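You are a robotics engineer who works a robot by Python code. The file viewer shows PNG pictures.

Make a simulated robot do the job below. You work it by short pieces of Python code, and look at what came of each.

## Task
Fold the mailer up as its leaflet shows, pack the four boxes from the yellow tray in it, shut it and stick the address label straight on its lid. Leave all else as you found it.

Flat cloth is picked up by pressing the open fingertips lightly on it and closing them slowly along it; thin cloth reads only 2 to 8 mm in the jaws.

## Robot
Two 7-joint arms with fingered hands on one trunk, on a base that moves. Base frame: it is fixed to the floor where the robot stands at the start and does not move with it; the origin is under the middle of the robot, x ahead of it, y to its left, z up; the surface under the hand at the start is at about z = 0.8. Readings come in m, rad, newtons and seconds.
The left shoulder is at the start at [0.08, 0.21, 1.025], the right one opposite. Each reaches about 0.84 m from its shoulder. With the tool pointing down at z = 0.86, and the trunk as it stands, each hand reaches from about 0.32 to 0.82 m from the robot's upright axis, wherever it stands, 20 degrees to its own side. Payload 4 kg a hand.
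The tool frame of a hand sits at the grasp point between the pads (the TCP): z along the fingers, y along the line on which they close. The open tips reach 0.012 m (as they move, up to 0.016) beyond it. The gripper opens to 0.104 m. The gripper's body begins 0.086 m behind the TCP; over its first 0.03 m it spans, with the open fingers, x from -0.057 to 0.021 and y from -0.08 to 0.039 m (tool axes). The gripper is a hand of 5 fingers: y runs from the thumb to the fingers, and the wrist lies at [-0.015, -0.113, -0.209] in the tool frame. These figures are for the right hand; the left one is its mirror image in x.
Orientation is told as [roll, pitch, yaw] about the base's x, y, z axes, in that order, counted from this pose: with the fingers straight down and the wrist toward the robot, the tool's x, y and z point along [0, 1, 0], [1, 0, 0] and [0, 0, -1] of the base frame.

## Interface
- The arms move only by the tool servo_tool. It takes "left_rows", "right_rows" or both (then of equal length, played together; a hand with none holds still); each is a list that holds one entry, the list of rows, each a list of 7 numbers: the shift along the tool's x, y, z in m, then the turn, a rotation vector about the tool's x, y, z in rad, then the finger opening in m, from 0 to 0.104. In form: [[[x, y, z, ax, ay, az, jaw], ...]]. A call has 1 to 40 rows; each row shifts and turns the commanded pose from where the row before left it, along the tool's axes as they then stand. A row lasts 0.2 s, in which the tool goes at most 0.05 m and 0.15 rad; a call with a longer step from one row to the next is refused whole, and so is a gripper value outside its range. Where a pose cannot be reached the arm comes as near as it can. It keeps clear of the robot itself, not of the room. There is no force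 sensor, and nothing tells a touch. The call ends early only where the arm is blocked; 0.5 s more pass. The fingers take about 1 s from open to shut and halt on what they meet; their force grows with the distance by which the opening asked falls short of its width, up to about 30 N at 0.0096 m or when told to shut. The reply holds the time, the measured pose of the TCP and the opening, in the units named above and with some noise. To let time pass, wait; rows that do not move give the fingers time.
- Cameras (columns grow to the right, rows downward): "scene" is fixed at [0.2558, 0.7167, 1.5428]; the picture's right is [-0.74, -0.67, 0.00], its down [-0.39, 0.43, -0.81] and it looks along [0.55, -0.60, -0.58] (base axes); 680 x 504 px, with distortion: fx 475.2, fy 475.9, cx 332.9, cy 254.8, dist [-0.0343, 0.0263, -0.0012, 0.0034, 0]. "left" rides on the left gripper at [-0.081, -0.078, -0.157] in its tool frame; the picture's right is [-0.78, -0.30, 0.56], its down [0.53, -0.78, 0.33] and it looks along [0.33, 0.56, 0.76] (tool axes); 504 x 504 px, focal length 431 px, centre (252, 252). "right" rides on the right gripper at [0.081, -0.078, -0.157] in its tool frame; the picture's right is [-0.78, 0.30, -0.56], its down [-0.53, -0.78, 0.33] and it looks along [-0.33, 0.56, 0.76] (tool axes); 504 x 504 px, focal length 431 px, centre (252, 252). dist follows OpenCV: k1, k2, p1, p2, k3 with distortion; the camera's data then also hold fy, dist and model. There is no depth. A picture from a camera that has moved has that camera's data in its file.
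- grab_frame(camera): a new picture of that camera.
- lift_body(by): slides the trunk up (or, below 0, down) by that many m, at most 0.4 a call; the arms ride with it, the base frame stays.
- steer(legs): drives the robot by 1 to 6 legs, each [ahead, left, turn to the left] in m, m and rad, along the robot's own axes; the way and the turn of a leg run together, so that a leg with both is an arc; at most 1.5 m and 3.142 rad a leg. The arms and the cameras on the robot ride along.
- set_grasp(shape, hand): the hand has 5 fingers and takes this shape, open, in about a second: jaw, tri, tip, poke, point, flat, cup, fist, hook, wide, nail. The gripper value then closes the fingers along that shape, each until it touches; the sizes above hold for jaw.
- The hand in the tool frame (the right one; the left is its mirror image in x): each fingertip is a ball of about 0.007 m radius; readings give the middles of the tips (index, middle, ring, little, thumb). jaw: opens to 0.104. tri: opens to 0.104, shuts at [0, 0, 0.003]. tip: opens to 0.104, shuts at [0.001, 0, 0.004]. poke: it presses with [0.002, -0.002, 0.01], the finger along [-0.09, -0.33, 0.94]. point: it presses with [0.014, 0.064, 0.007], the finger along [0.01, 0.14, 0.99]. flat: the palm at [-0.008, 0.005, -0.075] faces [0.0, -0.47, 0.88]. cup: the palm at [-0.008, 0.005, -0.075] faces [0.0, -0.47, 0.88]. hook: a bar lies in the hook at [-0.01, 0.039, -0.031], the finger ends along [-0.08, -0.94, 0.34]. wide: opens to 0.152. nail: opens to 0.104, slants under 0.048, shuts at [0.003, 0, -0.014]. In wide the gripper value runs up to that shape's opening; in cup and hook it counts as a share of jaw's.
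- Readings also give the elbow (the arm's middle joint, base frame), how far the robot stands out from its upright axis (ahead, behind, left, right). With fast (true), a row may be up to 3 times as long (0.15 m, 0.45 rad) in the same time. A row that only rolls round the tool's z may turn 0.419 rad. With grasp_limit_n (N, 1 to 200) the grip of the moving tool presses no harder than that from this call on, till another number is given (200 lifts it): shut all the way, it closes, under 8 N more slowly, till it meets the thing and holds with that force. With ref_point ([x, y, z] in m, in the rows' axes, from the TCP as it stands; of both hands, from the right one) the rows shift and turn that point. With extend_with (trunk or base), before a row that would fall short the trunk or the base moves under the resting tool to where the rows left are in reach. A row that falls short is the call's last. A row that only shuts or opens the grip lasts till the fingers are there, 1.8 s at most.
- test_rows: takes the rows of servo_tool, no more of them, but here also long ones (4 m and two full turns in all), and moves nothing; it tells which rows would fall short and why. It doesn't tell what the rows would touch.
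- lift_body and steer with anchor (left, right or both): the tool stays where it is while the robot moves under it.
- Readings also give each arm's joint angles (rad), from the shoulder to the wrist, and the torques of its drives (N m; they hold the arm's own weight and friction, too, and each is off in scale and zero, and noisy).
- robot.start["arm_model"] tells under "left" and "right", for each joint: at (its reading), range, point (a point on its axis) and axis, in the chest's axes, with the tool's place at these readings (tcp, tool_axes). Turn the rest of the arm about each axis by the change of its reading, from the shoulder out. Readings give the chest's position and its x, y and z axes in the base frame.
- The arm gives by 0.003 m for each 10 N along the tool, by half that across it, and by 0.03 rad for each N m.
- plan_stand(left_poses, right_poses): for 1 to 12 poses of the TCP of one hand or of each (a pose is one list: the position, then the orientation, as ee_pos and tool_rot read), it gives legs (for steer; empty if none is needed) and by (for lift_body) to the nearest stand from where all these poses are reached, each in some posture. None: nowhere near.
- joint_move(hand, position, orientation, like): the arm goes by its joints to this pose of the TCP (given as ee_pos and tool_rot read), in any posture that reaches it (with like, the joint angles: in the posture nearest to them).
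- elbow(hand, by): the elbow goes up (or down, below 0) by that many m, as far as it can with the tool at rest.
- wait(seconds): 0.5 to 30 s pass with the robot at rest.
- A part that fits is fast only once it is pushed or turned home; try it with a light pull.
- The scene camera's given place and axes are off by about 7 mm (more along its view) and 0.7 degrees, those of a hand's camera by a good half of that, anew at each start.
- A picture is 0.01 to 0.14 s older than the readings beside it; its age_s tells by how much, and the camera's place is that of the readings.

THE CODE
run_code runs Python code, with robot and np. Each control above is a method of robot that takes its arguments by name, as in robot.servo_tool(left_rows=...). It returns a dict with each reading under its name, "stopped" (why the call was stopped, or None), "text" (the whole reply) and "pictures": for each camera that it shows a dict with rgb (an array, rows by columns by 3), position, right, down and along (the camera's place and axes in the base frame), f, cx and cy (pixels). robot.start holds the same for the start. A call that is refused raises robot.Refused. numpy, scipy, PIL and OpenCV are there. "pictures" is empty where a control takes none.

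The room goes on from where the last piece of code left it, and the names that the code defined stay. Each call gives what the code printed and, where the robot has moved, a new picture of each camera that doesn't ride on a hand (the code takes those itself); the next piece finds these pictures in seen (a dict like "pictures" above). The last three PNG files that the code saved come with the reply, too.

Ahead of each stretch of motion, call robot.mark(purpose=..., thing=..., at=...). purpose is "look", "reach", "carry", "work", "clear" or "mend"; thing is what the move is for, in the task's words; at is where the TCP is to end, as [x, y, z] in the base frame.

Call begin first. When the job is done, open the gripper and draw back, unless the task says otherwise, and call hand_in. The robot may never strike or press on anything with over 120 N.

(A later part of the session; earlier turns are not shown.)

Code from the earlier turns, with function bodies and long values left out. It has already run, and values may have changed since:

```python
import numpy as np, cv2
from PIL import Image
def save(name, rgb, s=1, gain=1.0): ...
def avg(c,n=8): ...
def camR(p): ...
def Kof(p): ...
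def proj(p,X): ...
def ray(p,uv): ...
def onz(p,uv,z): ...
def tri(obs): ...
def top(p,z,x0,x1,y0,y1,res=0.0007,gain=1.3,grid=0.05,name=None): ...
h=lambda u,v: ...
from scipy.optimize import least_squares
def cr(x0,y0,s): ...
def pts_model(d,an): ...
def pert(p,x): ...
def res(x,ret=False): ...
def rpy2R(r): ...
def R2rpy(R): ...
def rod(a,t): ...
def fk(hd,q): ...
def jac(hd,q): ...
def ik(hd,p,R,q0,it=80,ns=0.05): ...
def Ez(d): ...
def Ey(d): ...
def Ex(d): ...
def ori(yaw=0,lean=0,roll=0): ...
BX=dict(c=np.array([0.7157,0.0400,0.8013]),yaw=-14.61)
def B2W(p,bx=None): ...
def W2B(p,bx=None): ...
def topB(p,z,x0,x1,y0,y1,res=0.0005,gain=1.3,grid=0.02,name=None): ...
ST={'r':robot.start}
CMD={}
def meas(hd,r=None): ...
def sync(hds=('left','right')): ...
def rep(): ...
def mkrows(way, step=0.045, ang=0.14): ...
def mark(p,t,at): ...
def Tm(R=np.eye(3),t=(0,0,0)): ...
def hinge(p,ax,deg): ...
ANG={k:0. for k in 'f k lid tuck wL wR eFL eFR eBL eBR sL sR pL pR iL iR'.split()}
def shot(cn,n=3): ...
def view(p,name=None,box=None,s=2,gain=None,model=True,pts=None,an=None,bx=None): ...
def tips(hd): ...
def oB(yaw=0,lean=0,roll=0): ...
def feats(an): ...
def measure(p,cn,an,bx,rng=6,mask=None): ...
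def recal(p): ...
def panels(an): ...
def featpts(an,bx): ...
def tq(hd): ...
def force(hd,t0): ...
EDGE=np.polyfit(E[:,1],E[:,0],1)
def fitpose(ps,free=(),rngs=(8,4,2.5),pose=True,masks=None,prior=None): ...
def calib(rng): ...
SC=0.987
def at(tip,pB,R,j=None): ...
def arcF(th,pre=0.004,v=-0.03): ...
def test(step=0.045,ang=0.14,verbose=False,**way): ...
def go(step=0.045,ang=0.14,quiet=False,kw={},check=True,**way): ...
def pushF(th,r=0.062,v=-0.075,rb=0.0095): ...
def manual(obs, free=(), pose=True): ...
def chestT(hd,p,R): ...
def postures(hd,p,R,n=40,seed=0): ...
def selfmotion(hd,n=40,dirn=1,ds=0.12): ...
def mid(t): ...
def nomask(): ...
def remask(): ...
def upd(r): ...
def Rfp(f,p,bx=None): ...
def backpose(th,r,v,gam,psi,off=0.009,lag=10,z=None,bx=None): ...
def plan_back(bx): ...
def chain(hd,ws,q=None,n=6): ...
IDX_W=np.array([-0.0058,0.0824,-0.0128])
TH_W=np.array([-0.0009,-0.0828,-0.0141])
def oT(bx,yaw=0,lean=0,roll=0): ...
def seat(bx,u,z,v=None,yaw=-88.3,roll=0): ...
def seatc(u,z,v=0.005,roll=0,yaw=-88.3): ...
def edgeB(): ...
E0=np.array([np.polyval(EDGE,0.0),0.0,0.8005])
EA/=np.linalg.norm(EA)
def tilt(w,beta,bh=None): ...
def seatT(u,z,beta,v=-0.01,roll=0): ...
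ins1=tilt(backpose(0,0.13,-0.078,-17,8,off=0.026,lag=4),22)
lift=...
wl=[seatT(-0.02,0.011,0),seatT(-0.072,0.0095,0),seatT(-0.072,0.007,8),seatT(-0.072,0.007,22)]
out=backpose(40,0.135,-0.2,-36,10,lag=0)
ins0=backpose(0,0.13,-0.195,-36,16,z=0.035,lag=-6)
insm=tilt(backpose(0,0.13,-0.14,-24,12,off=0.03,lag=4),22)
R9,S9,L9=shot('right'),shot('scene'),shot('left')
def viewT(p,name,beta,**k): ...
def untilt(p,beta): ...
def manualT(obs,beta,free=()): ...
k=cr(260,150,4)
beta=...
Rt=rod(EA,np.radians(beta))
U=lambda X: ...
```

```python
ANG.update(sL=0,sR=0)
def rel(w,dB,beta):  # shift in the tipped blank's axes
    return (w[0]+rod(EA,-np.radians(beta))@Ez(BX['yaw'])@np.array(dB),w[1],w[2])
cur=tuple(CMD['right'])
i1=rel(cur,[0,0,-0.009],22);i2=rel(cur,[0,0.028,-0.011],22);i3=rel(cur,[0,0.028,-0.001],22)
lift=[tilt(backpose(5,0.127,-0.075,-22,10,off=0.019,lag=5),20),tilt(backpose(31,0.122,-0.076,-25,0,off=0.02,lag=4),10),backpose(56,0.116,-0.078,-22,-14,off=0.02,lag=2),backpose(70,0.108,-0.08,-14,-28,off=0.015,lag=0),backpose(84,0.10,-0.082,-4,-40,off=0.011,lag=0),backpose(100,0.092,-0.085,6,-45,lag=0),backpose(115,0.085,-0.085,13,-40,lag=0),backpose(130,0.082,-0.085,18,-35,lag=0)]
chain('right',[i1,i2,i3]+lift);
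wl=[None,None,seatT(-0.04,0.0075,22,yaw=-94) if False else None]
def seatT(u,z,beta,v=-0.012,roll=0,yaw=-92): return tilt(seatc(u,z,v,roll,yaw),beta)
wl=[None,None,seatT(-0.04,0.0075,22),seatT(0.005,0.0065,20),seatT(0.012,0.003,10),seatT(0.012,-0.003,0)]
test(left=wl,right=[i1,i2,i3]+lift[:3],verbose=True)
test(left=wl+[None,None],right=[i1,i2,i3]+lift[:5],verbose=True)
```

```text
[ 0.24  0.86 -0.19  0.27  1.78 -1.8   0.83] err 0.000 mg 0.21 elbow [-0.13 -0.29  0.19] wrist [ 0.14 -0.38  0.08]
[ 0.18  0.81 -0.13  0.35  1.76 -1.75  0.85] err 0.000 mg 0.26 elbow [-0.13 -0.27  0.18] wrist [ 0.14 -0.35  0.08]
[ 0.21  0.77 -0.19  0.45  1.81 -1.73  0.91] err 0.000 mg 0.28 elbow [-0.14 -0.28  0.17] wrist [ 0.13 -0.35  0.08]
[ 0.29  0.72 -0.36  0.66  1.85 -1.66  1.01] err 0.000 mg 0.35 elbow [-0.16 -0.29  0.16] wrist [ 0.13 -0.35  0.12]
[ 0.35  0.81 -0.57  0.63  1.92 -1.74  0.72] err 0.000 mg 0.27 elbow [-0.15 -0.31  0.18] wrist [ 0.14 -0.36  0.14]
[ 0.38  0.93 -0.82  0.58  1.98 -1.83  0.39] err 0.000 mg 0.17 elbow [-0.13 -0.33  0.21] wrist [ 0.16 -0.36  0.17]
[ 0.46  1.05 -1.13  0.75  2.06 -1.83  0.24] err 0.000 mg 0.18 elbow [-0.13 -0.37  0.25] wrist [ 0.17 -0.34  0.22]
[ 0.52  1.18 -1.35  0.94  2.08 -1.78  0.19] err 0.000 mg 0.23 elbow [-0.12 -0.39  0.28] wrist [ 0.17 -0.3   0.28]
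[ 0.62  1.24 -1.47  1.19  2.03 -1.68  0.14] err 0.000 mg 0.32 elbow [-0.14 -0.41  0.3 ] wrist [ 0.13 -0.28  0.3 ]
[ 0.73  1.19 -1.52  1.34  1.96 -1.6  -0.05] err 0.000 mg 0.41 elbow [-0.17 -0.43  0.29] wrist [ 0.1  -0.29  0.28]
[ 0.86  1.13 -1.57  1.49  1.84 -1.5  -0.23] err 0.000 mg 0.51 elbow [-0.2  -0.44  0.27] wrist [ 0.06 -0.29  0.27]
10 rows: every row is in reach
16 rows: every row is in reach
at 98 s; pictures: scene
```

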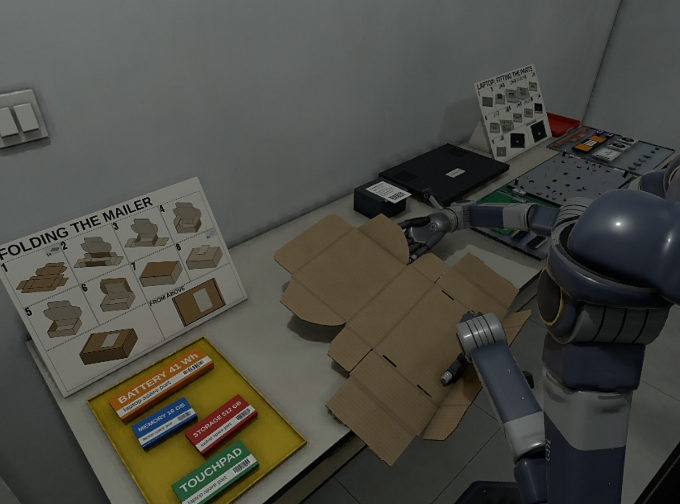

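```python
mark('work','mailer back wall',lift[2][0])
go(left=wl[:3],right=[i1,i2,i3],step=[0.009,0.012,0.012],quiet=True)
S9=shot('scene');ia=viewT(S9,None,beta,box=(260,180,560,480),s=2.5)
go(left=wl[3:],right=lift[:3],step=[0.015,0.012,0.012],ang=0.08)
R9,S9,L9=shot('right'),shot('scene'),shot('left');ANG.update(k=52,lid=10)
print(W2B(tips('left')),W2B(tips('right')))
Image.fromarray(ia).save('c.png');view(R9,'a.png',s=2);view(S9,'b.png',box=(260,150,560,470),s=3.8);
```

```text
left B [ 0.0146 -0.0142 -0.009 ] err mm [-0.7 -1.9  7.4] rot [-1.1 -0.7 -0.2] gap 0.1518 q [-0.64  0.16  0.49  1.7   0.56 -1.61 -1.21]
right B [ 0.1011 -0.1297  0.1595] err mm [-0.6 -1.9 -0.3] rot [ 0.   0.  -0.5] gap 0.0959 q [ 0.42  0.95 -0.96  0.61  2.09 -1.79  0.39]
t 102.8 stopped None base [0.1974, 0.0248, -0.103] chest [0.2018, 0.0256, 1.2032]
[[ 0.0053 -0.0967  0.0064]
 [ 0.0236 -0.0986  0.0066]
 [ 0.0387 -0.0971  0.0099]
 [ 0.0576 -0.0917  0.0295]
 [ 0.0183  0.0703  0.0054]] [[ 0.1727 -0.0866  0.1096]
 [ 0.1643 -0.081   0.0847]
 [ 0.1491 -0.0956  0.0719]
 [ 0.1316 -0.1234  0.0658]
 [ 0.185  -0.1209  0.149 ]]
at 103 s; pictures: scene, c.png, a.png, b.png
```

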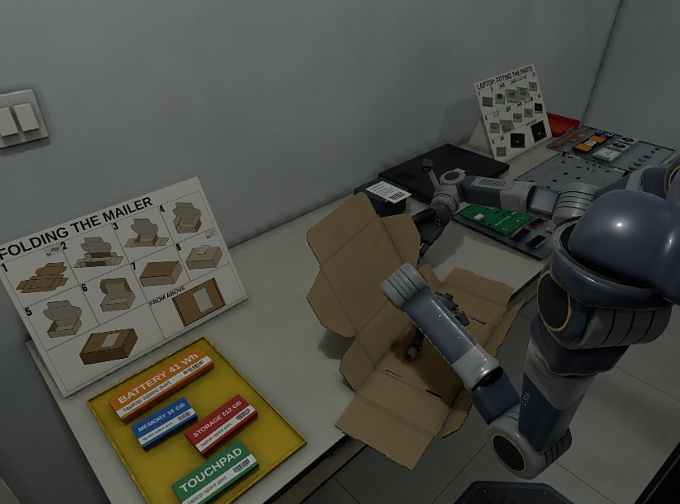

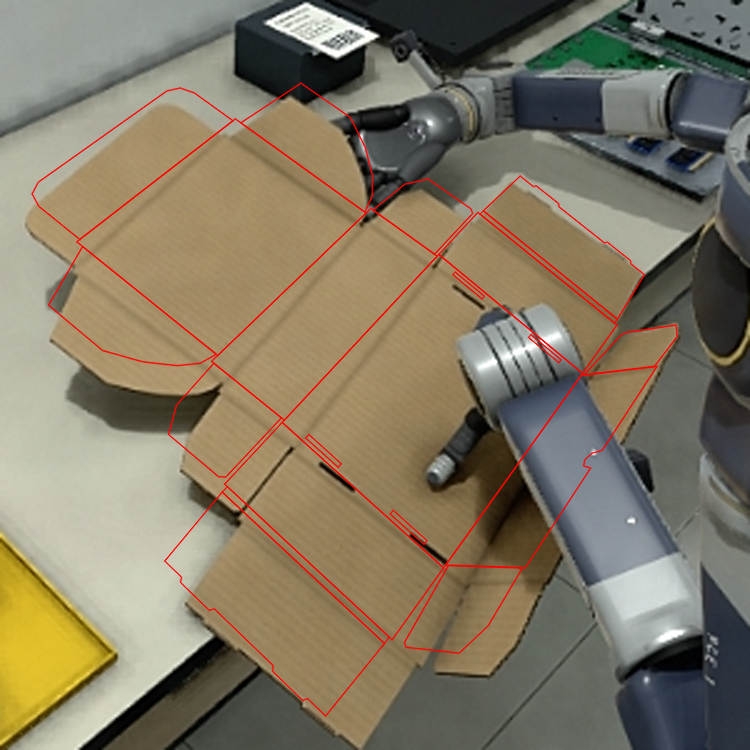

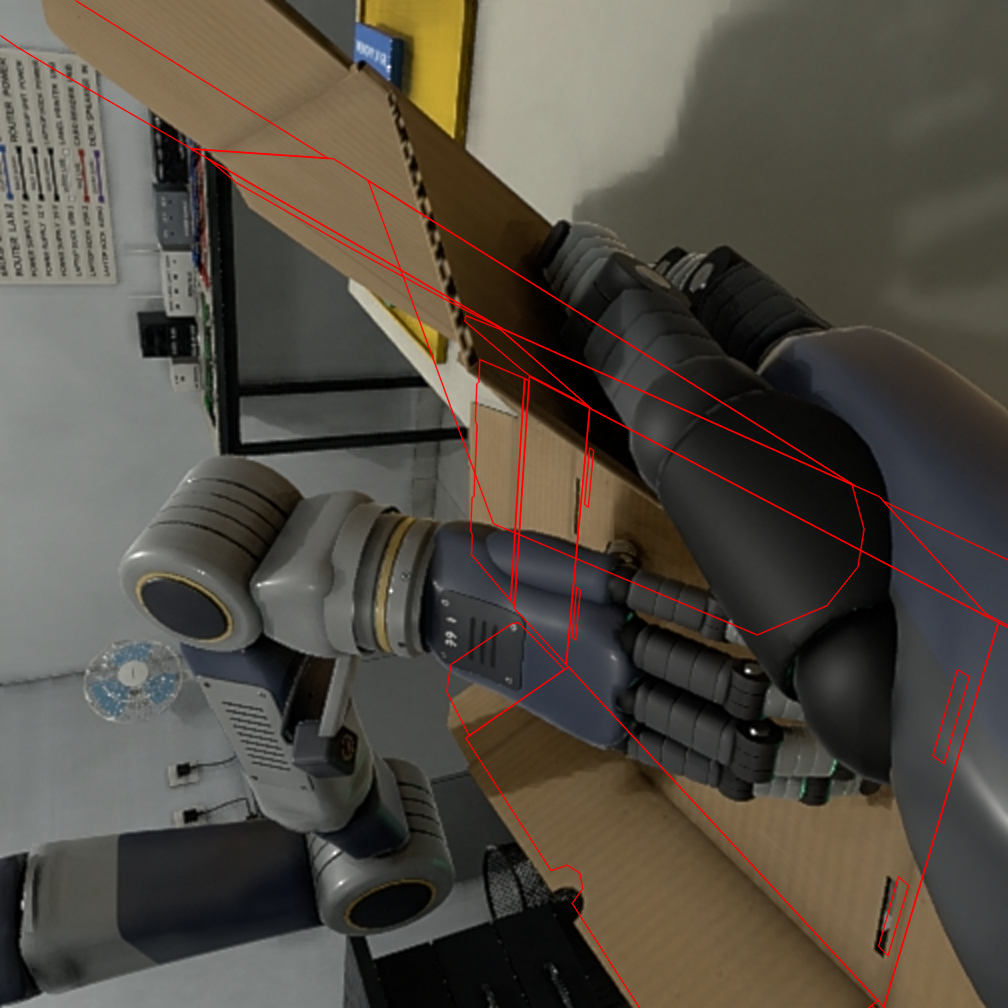

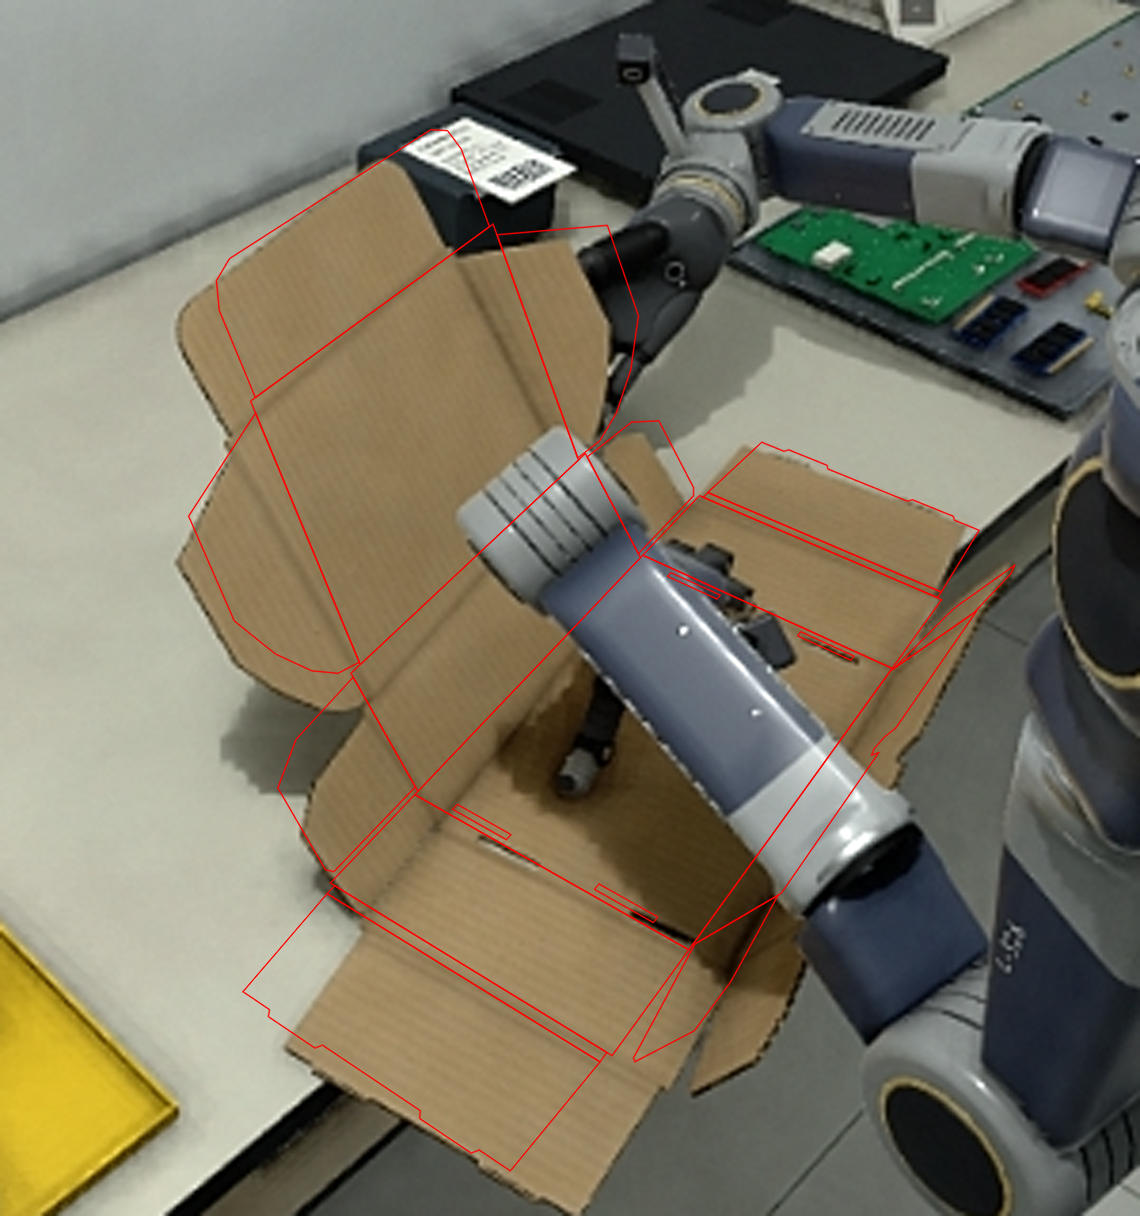

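```python
k=cr(260,150,3.8);ANG.update(k=48,lid=8)
manual([(S9,'iL',(.0765,.2845),k(285,1048)),(S9,'iL',(-.0765,.2845),k(580,1214)),(S9,'wL',(.29,.183),k(176,562)),(S9,'iR',(.0765,-.2845),k(743,446)),(S9,'wR',(.29,-.183),k(568,240)),(S9,'lid',(.32,-.116),k(452,248)),(S9,'base',(.0608,.1212),k(479,838)),(S9,'lid',(.1595,.116),k(362,708))],free=('k','lid','wR'))
fitpose([S9,L9],free=('f','k','lid','wR','eBR','eBL','tuck'),rngs=(6,4,3))
print(W2B(tips('left')),W2B(tips('right')),edgeB())
view(R9,'a.png',s=2);view(S9,'b.png',box=(260,150,560,480),s=3.6);
```

```text
manual {'c': array([0.5559, 0.0366, 0.8022]), 'yaw': np.float64(7.9872202440367825)} {'k': 44.5, 'lid': 13.3, 'wR': 38.2} [ 0.  -0.5 -0.5  0.3  0.7  0.9 -0.4  0.  -0.2  0.8 -0.2  0.8 -0.   0.1  0.5 -1.5]
fit [441, 82] {'c': array([0.557 , 0.0369, 0.8022]), 'yaw': np.float64(7.932178334550018)} {'f': 61.4, 'k': 51.6, 'lid': 3.0, 'wR': 42.9, 'eBR': -0.2, 'eBL': -0.7, 'tuck': 1.2} rms 0.57
[[ 0.0092 -0.1042  0.0064]
 [ 0.0272 -0.1074  0.0066]
 [ 0.0424 -0.1071  0.0099]
 [ 0.0617 -0.1031  0.0295]
 [ 0.0348  0.0613  0.0054]] [[ 0.1768 -0.1067  0.1096]
 [ 0.1689 -0.1006  0.0847]
 [ 0.1526 -0.114   0.0719]
 [ 0.133  -0.1404  0.0658]
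 [ 0.1865 -0.1419  0.149 ]] [[-0.0004  0.084  -0.0022]
 [-0.0451 -0.1117 -0.0022]]
at 103 s; pictures: a.png, b.png
```

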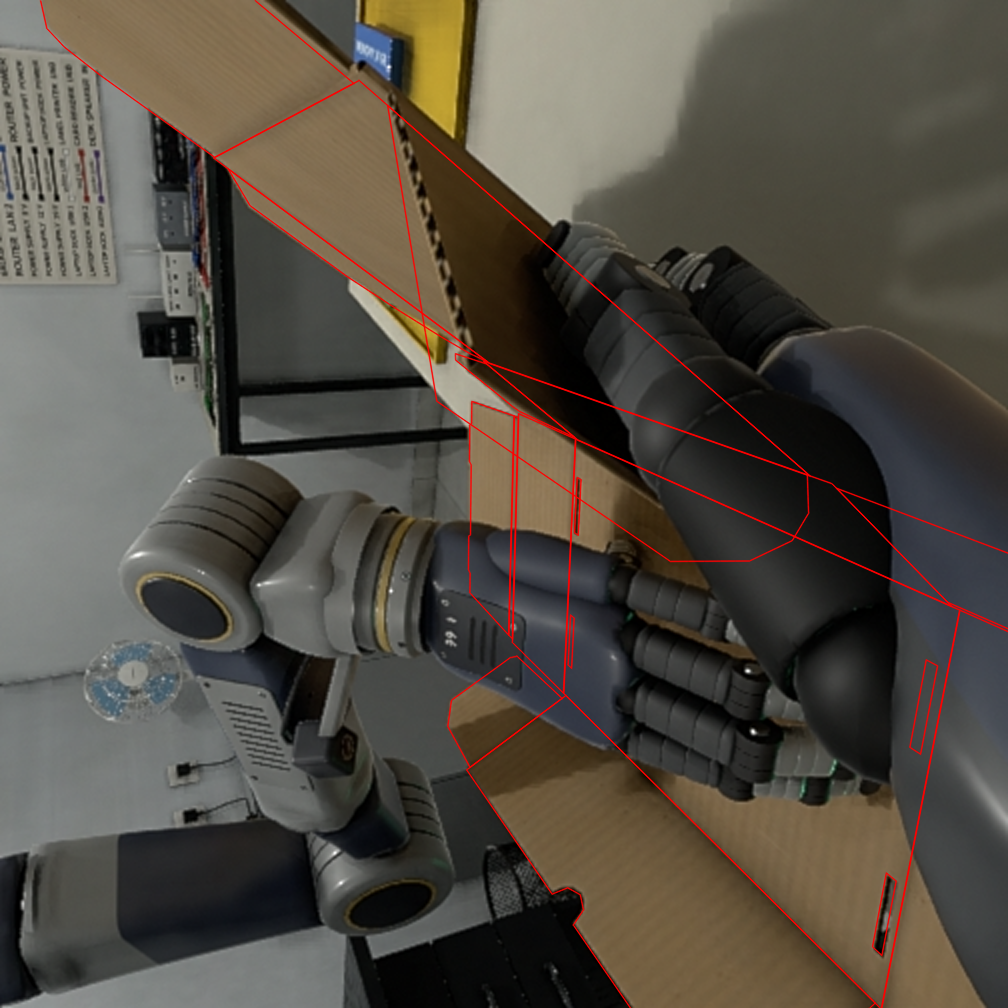

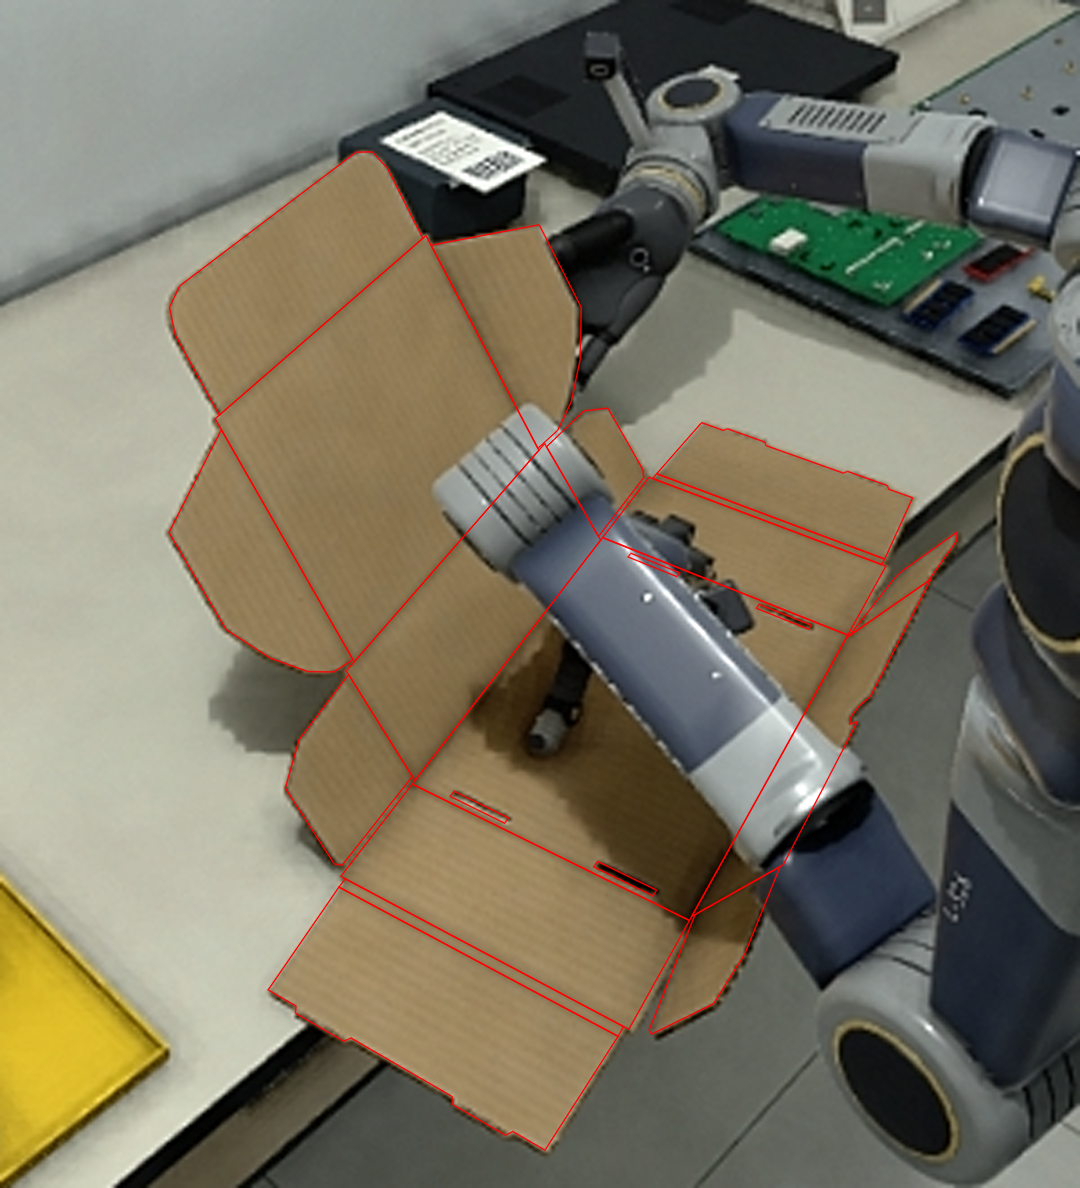

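```python
B0=dict(BX);piv=B2W([0.08,-0.105,0])
dy=-5-B0['yaw'];c1=piv+Ez(dy)@(B0['c']-piv)+Ez(-5)@np.array([0.010,0,0]);BT=dict(c=c1,yaw=-5.0);print(BT,c1[0]-np.polyval(EDGE,c1[1]))
def seatb(bx,u,z,v=-0.015,roll=0,yaw=-88.3):
    R=oT(bx,yaw,0,roll);return (B2W([u,v,z],bx)-R@((IDX_W+TH_W)/2),R,0.152)
wr=[backpose(38,0.122,-0.095,-25,2,off=0.02,lag=4),backpose(21,0.125,-0.095,-28,10,off=0.026,lag=4),None,backpose(21,0.125,-0.092,-28,10,off=0.028,lag=4,bx=BT)]
wl=[None,None,seatb(B0,0.064,0.0085,-0.02,yaw=-98),seatb(BT,0.064,0.0085,-0.02,yaw=-98)]
w=wl[-1];print(W2B(w[0]+np.array(ST['r']['left_fingertips'])@w[1].T,BT))
wl[1]=(CMD['left'][0]+[0,0,0.008],None,None)
mark('mend','mailer',wl[-1][0])
go(left=wl,right=wr,step=[0.02,0.02,0.015,0.01],ang=0.07)
BX.update(BT);ANG.update(k=23,lid=0,wR=33)
R9,S9,L9=shot('right'),shot('scene'),shot('left')
view(R9,'a.png',s=2);view(S9,'b.png',box=(260,170,560,470),s=4);
```

```text
{'c': array([0.5902, 0.0546, 0.8022]), 'yaw': -5.0} 0.050742880616730934
[[ 0.0498 -0.1021  0.0089]
 [ 0.0677 -0.1059  0.0089]
 [ 0.083  -0.106   0.0121]
 [ 0.1025 -0.103   0.0315]
 [ 0.0797  0.0626  0.0111]]
left B [ 0.0964 -0.022  -0.0041] err mm [0.1 0.2 0.9] rot [-0.  -0.4 -0. ] gap 0.1515 q [-0.43  0.48  0.44  1.34  0.46 -1.81 -1.56]
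right B [ 0.184  -0.1619  0.1128] err mm [ 1.   0.1 -1.5] rot [ 0.   0.5 -0.1] gap 0.0001 q [ 0.5   0.72 -0.87  0.64  2.2  -1.4   0.92]
t 106.9 stopped None base [0.1973, 0.0248, -0.103] chest [0.2042, 0.0249, 1.2037]
at 107 s; pictures: scene, a.png, b.png
```

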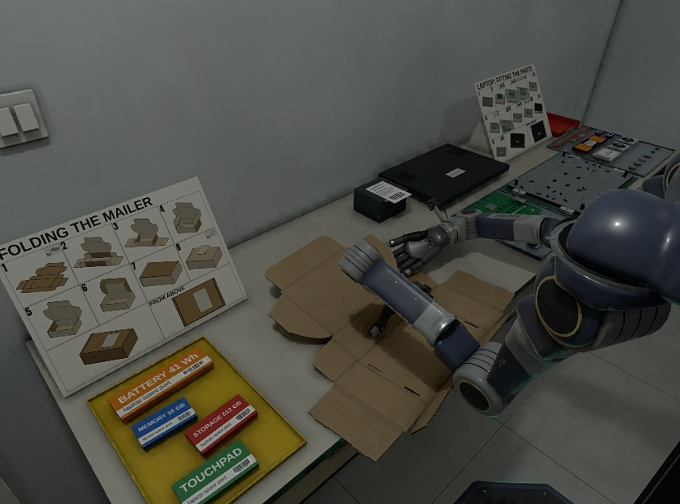

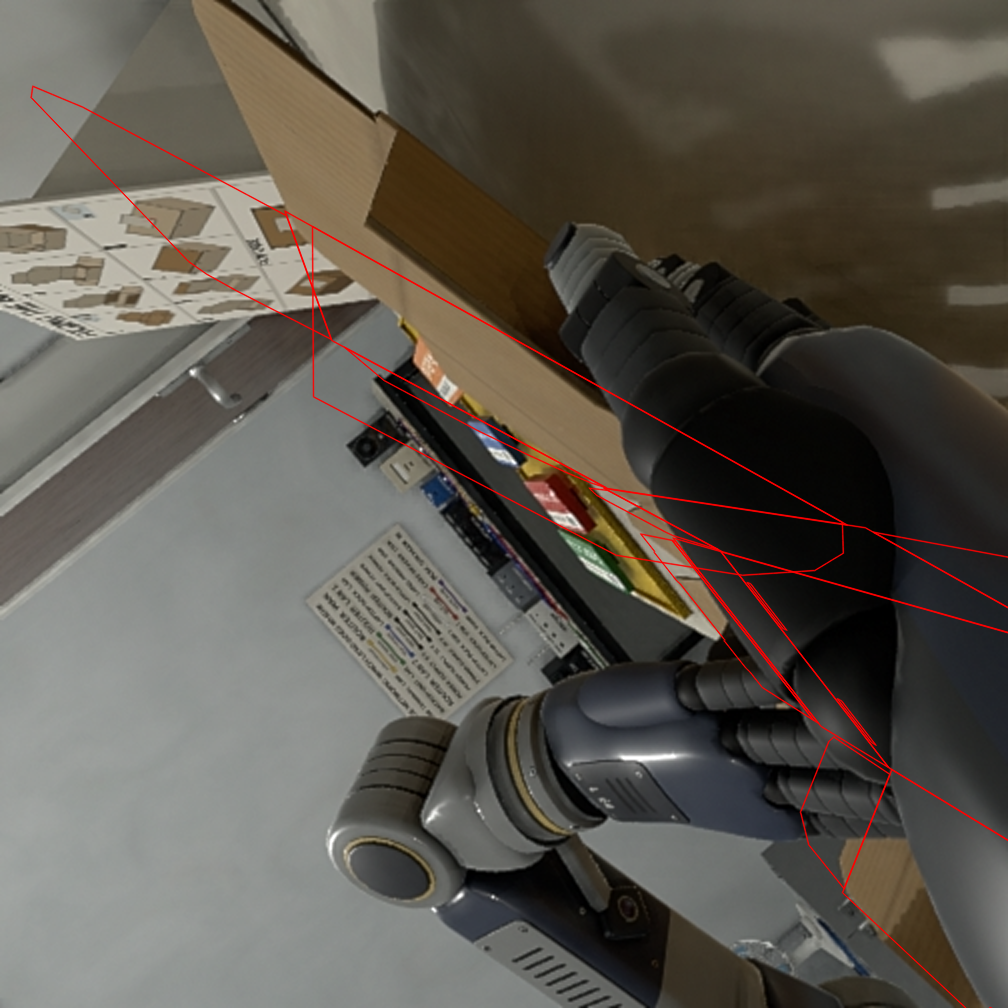

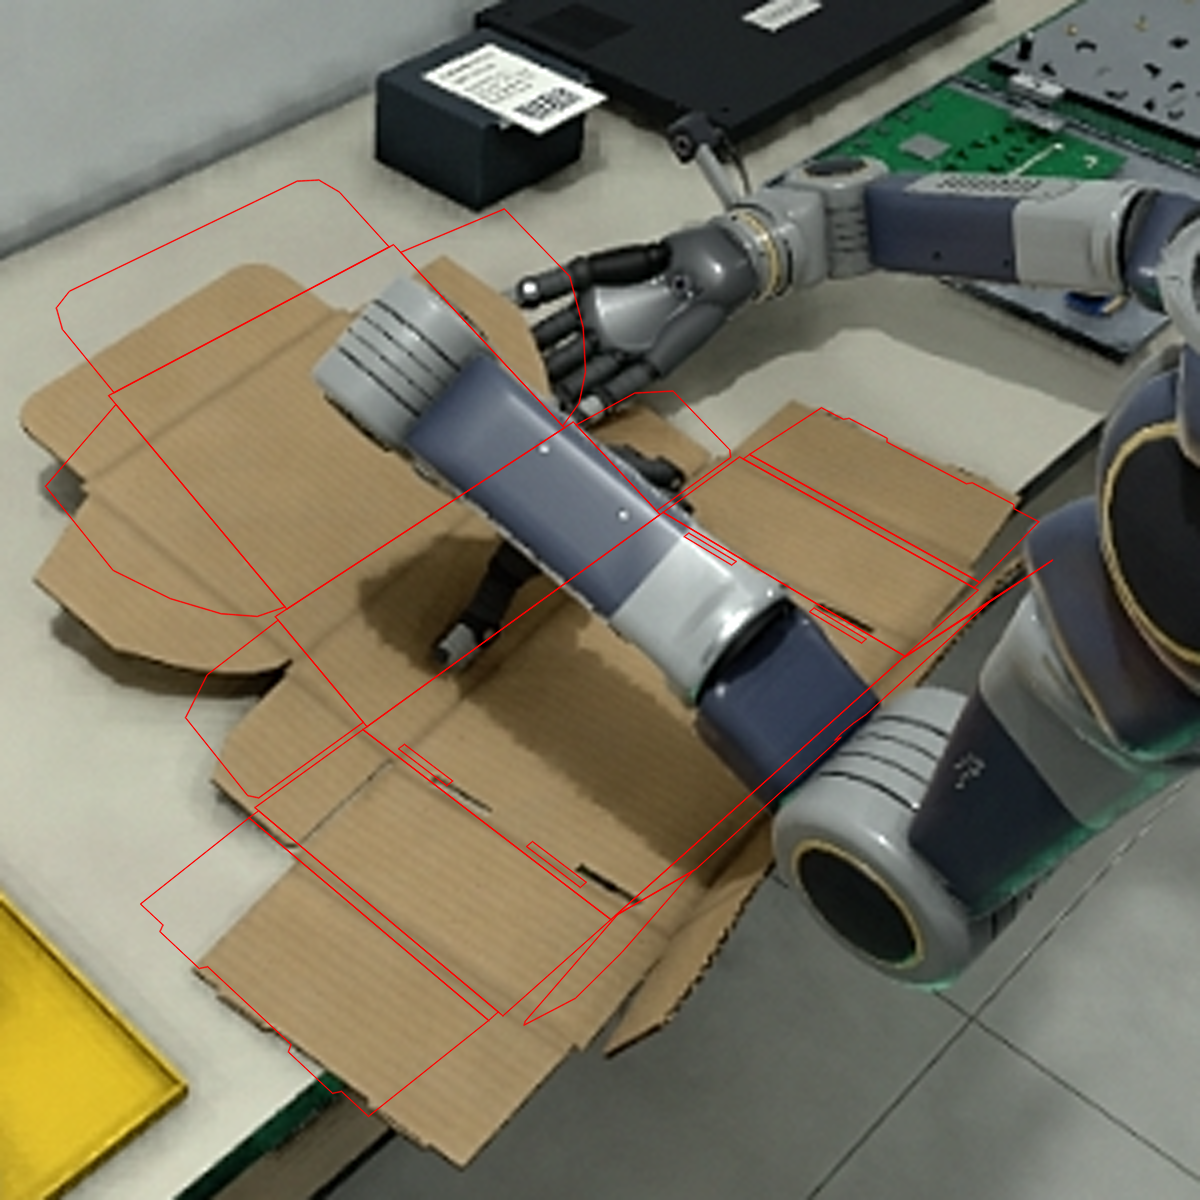

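```python
k=cr(260,170,4);ANG.update(k=12,lid=0)
manual([(S9,'iL',(.0765,.2845),k(193,970)),(S9,'iL',(-.0765,.2845),k(462,1166)),(S9,'wL',(.29,.183),k(33,580)),(S9,'iR',(.0765,-.2845),k(790,401)),(S9,'wR',(.29,-.183),k(442,256)),(S9,'lid',(.32,-.116),k(345,311)),(S9,'base',(-.0608,.1212),k(640,902)),(S9,'lid',(.1595,.116),k(290,660)),(R9,'wR',(.29,-.183),h(366,220)),(R9,'lid',(.32,-.116),h(383,118))],free=('k','lid','wR'))
fitpose([S9,L9],free=('f','k','lid','wR','eBR','eBL','tuck'),rngs=(6,4,3))
print(W2B(tips('left')),W2B(tips('right')),edgeB())
view(R9,'a.png',s=2);view(S9,'b.png',box=(260,170,560,470),s=4);
```

```text
manual {'c': array([0.5785, 0.0535, 0.8022]), 'yaw': np.float64(1.5289638320594032)} {'k': 14.6, 'lid': -2.7, 'wR': 34.2} [ 0.2 -0.8  0.2 -0.1 -0.  -0.1 -0.7 -0.5 -0.5 -0.6 -1.4 -0.4 -0.8  0.5  1.1 -0.5  0.5  0.2  0.  -0.1]
fit [407, 77] {'c': array([0.5779, 0.0525, 0.8022]), 'yaw': np.float64(1.492704798875427)} {'f': 63.1, 'k': 13.0, 'lid': -0.0, 'wR': 31.9, 'eBR': -0.9, 'eBL': -1.7, 'tuck': -0.8} rms 0.66
[[ 0.0502 -0.105   0.0096]
 [ 0.067  -0.1093  0.0089]
 [ 0.0827 -0.1126  0.013 ]
 [ 0.1023 -0.1118  0.0326]
 [ 0.098   0.0557  0.0109]] [[ 0.2253 -0.1296  0.0284]
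 [ 0.2098 -0.1141  0.0161]
 [ 0.1861 -0.1162  0.0145]
 [ 0.1567 -0.1303  0.0213]
 [ 0.2356 -0.175   0.0535]] [[-0.0311  0.0684 -0.0022]
 [-0.0535 -0.1311 -0.0022]]
at 107 s; pictures: a.png, b.png
```

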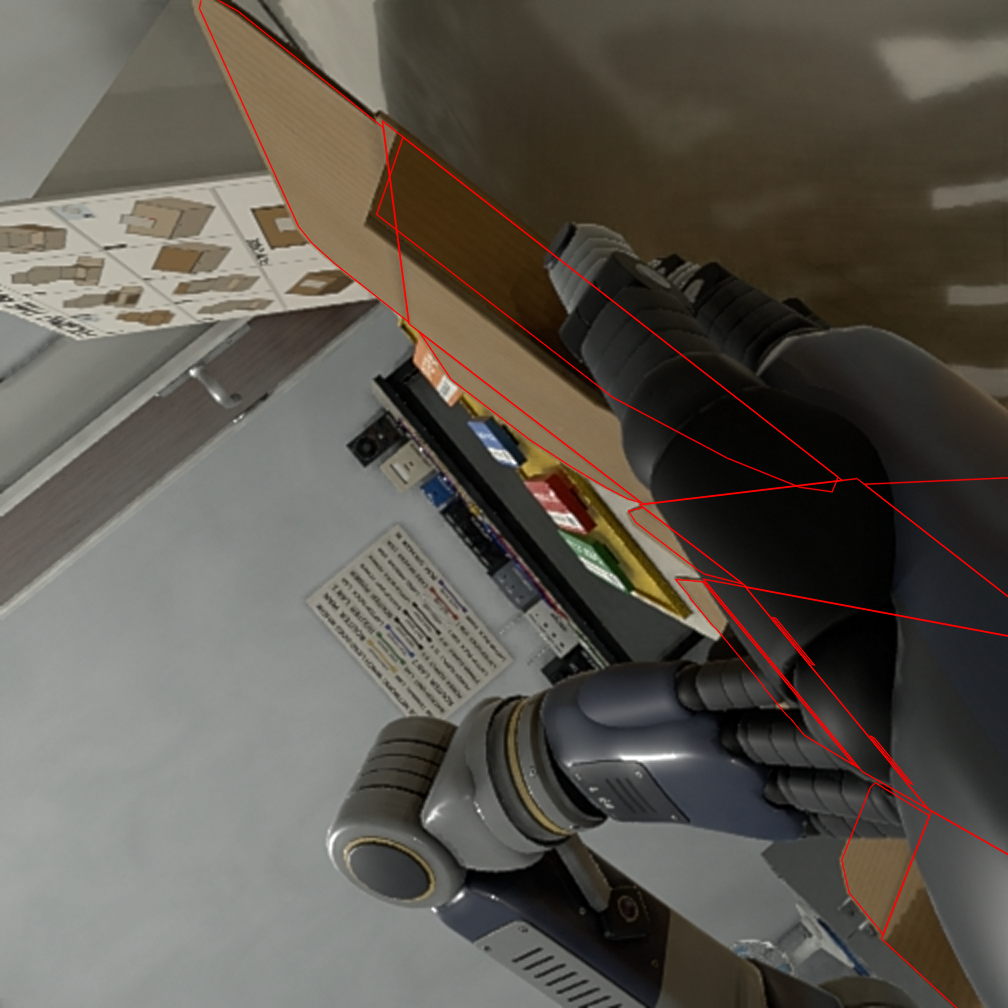

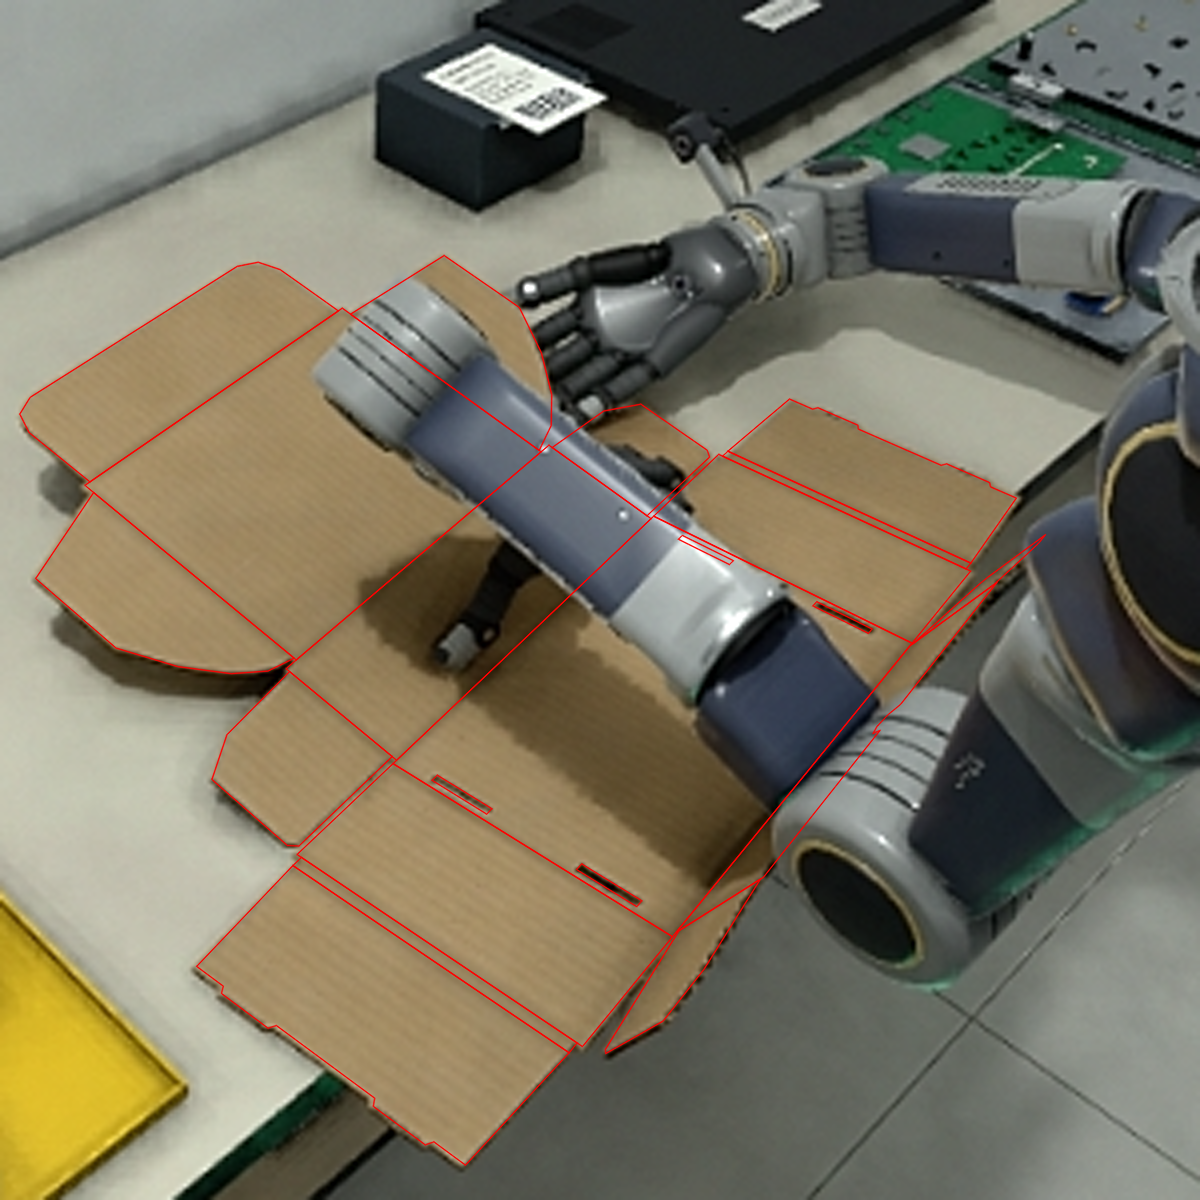

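```python
wl=[(CMD['left'][0]+[-0.02,0,0.012],None,None),seatc(0.005,0.018,-0.015),seatc(0.005,-0.003,-0.015)]
mark('reach','mailer base',wl[-1][0])
go(left=wl,step=[0.015,0.025,0.008])
R9,S9,L9=shot('right'),shot('scene'),shot('left');ANG['k']=17
fitpose([S9,L9],free=('f','k','lid','wR'),rngs=(14,9,5,3))
print(W2B(tips('left')),W2B(tips('right')),edgeB())
view(R9,'a.png',s=2);view(S9,'b.png',box=(260,170,560,470),s=4);
```

```text
left B [ 0.01   -0.0155 -0.0087] err mm [ 1.6 -0.4  7.7] rot [-0.8 -0.8  0.3] gap 0.1517 q [-0.58  0.13  0.48  1.72  0.57 -1.62 -1.22]
right B [ 0.1792 -0.1561  0.1141] err mm [ 0.4 -0.6 -0.2] rot [0.  0.2 0.1] gap 0.0001 q [ 0.49  0.72 -0.87  0.64  2.2  -1.4   0.92]
t 108.9 stopped None base [0.1973, 0.0248, -0.103] chest [0.2028, 0.0265, 1.2038]
fit [431, 85] {'c': array([0.5775, 0.0536, 0.8022]), 'yaw': np.float64(1.2194666912510892)} {'f': 61.8, 'k': 12.0, 'lid': 1.7, 'wR': 33.9} rms 0.56
[[ 0.0075 -0.0997  0.0062]
 [ 0.0244 -0.1002  0.0077]
 [ 0.0408 -0.0975  0.0098]
 [ 0.0592 -0.0908  0.0295]
 [ 0.0073  0.0673  0.0067]] [[ 0.226  -0.1303  0.0298]
 [ 0.2105 -0.1149  0.0175]
 [ 0.1868 -0.1173  0.0158]
 [ 0.1559 -0.1329  0.0211]
 [ 0.2367 -0.1757  0.0551]] [[-0.031   0.0671 -0.0022]
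 [-0.0525 -0.1325 -0.0022]]
at 109 s; pictures: scene, a.png, b.png
```

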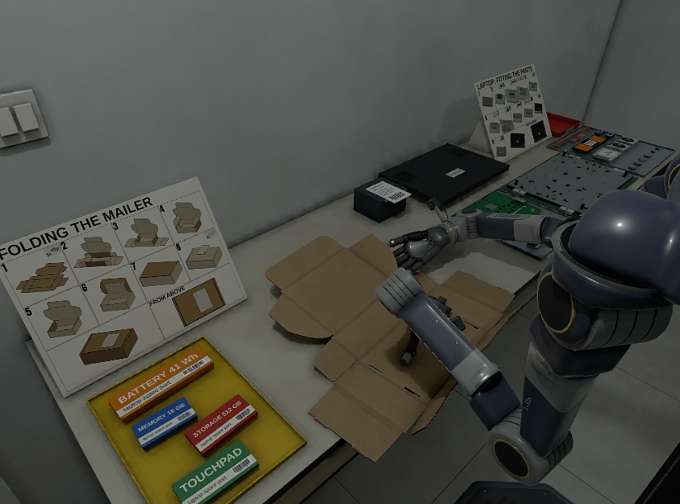

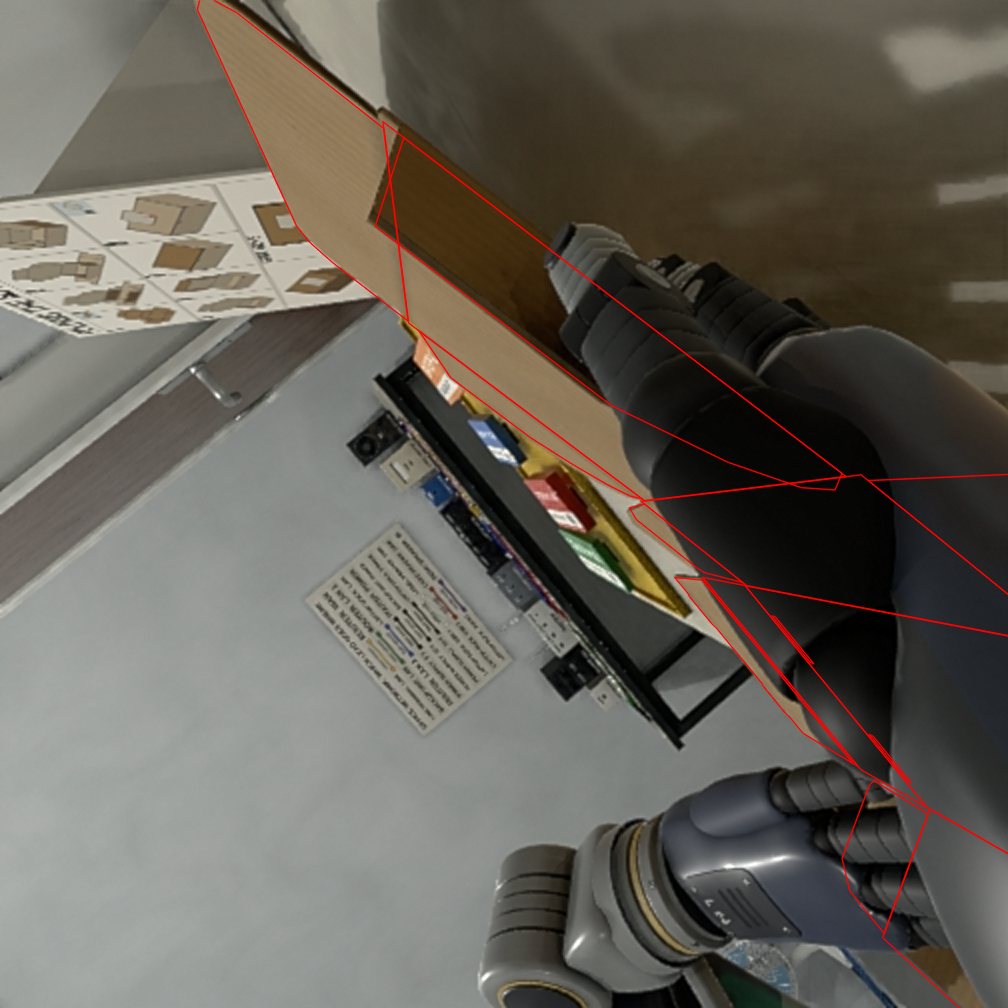

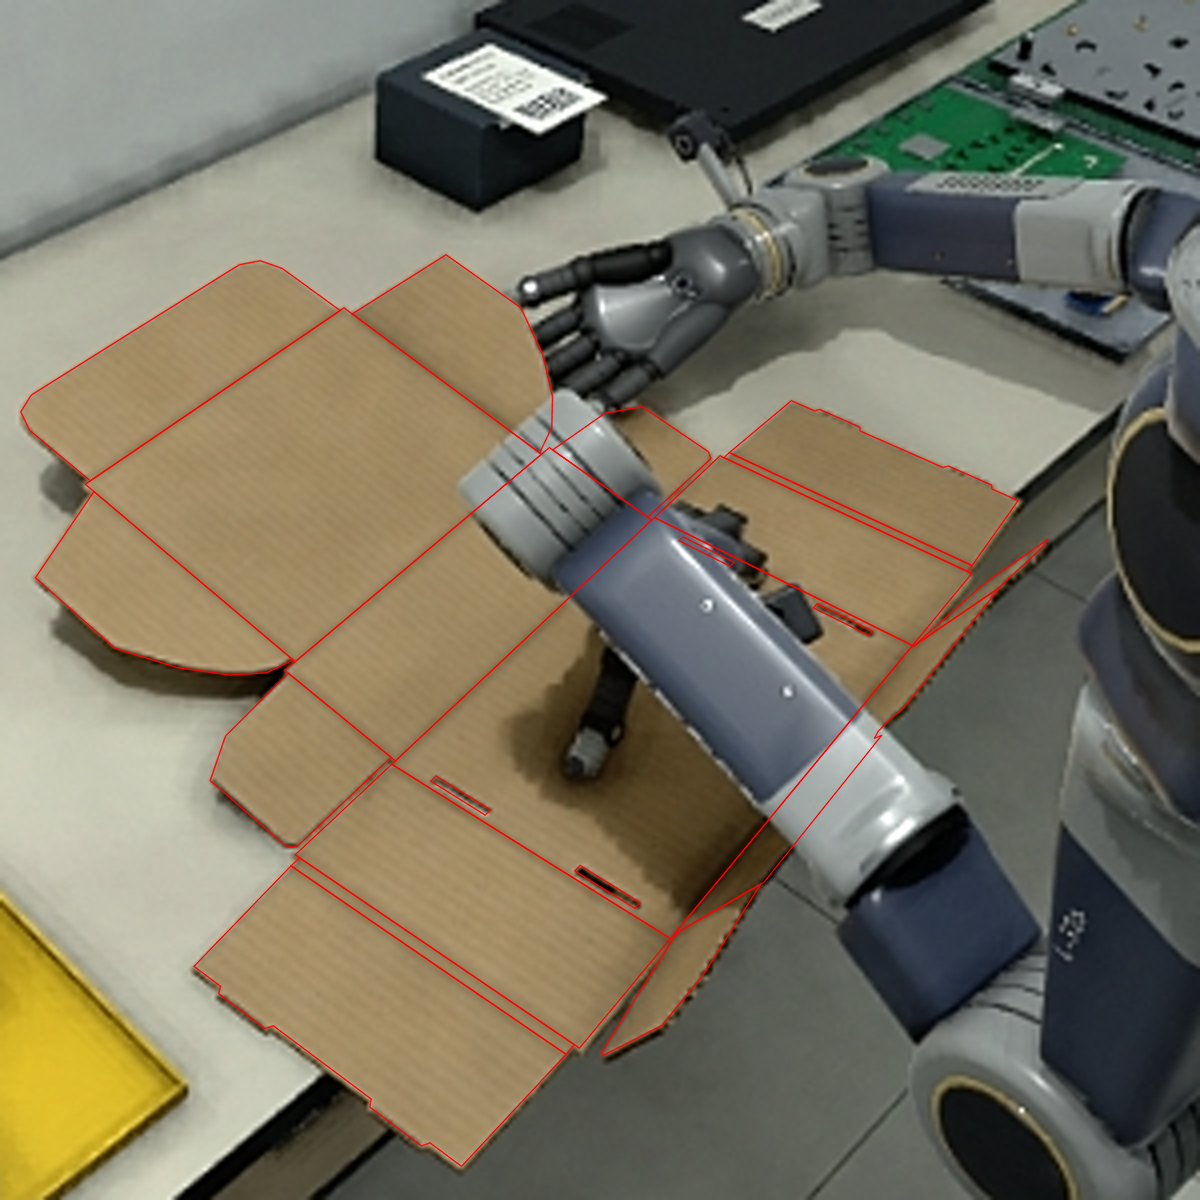

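```python
w=[backpose(14,0.127,-0.112,-28,10,z=0.009,lag=0),backpose(16,0.127,-0.082,-27,10,z=0.010,lag=0),backpose(28,0.124,-0.076,-25,6,off=0.026,lag=4),backpose(42,0.12,-0.074,-24,-3,off=0.025,lag=4),backpose(56,0.116,-0.074,-20,-14,off=0.022,lag=2),backpose(70,0.108,-0.076,-13,-28,off=0.017,lag=0),backpose(85,0.10,-0.078,-3,-40,off=0.011,lag=0)]
mark('work','mailer back wall',w[-1][0])
go(right=w,step=[0.01,0.01]+[0.018]*5,ang=0.09)
R9,S9,L9=shot('right'),shot('scene'),shot('left');ANG.update(k=82,lid=6)
print(W2B(tips('left')),W2B(tips('right')))
view(R9,'a.png',s=2);view(S9,'b.png',box=(260,130,560,470),s=3.6);
```

```text
left B [ 0.0115 -0.0171 -0.0072] err mm [ 2.7 -0.9  9.2] rot [-1.2 -0.8  1.2] gap 0.1517 q [-0.58  0.12  0.49  1.73  0.58 -1.61 -1.22]
right B [ 0.0388 -0.1389  0.1691] err mm [ 2.7 -5.7  3. ] rot [ 0.7 -0.3 -2. ] gap 0.0001 q [ 0.48  1.05 -1.09  1.01  1.86 -1.82  0.3 ]
t 114.0 stopped None base [0.1974, 0.0247, -0.103] chest [0.2033, 0.0235, 1.204]
[[ 0.01   -0.1001  0.0083]
 [ 0.0264 -0.0993  0.0075]
 [ 0.0432 -0.0973  0.0119]
 [ 0.0615 -0.0902  0.0315]
 [ 0.0071  0.067   0.0076]] [[ 0.1091 -0.0799  0.1278]
 [ 0.1088 -0.0856  0.1039]
 [ 0.1052 -0.1066  0.0931]
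 [ 0.1028 -0.1403  0.0912]
 [ 0.1094 -0.0972  0.1793]]
at 114 s; pictures: scene, a.png, b.png
```

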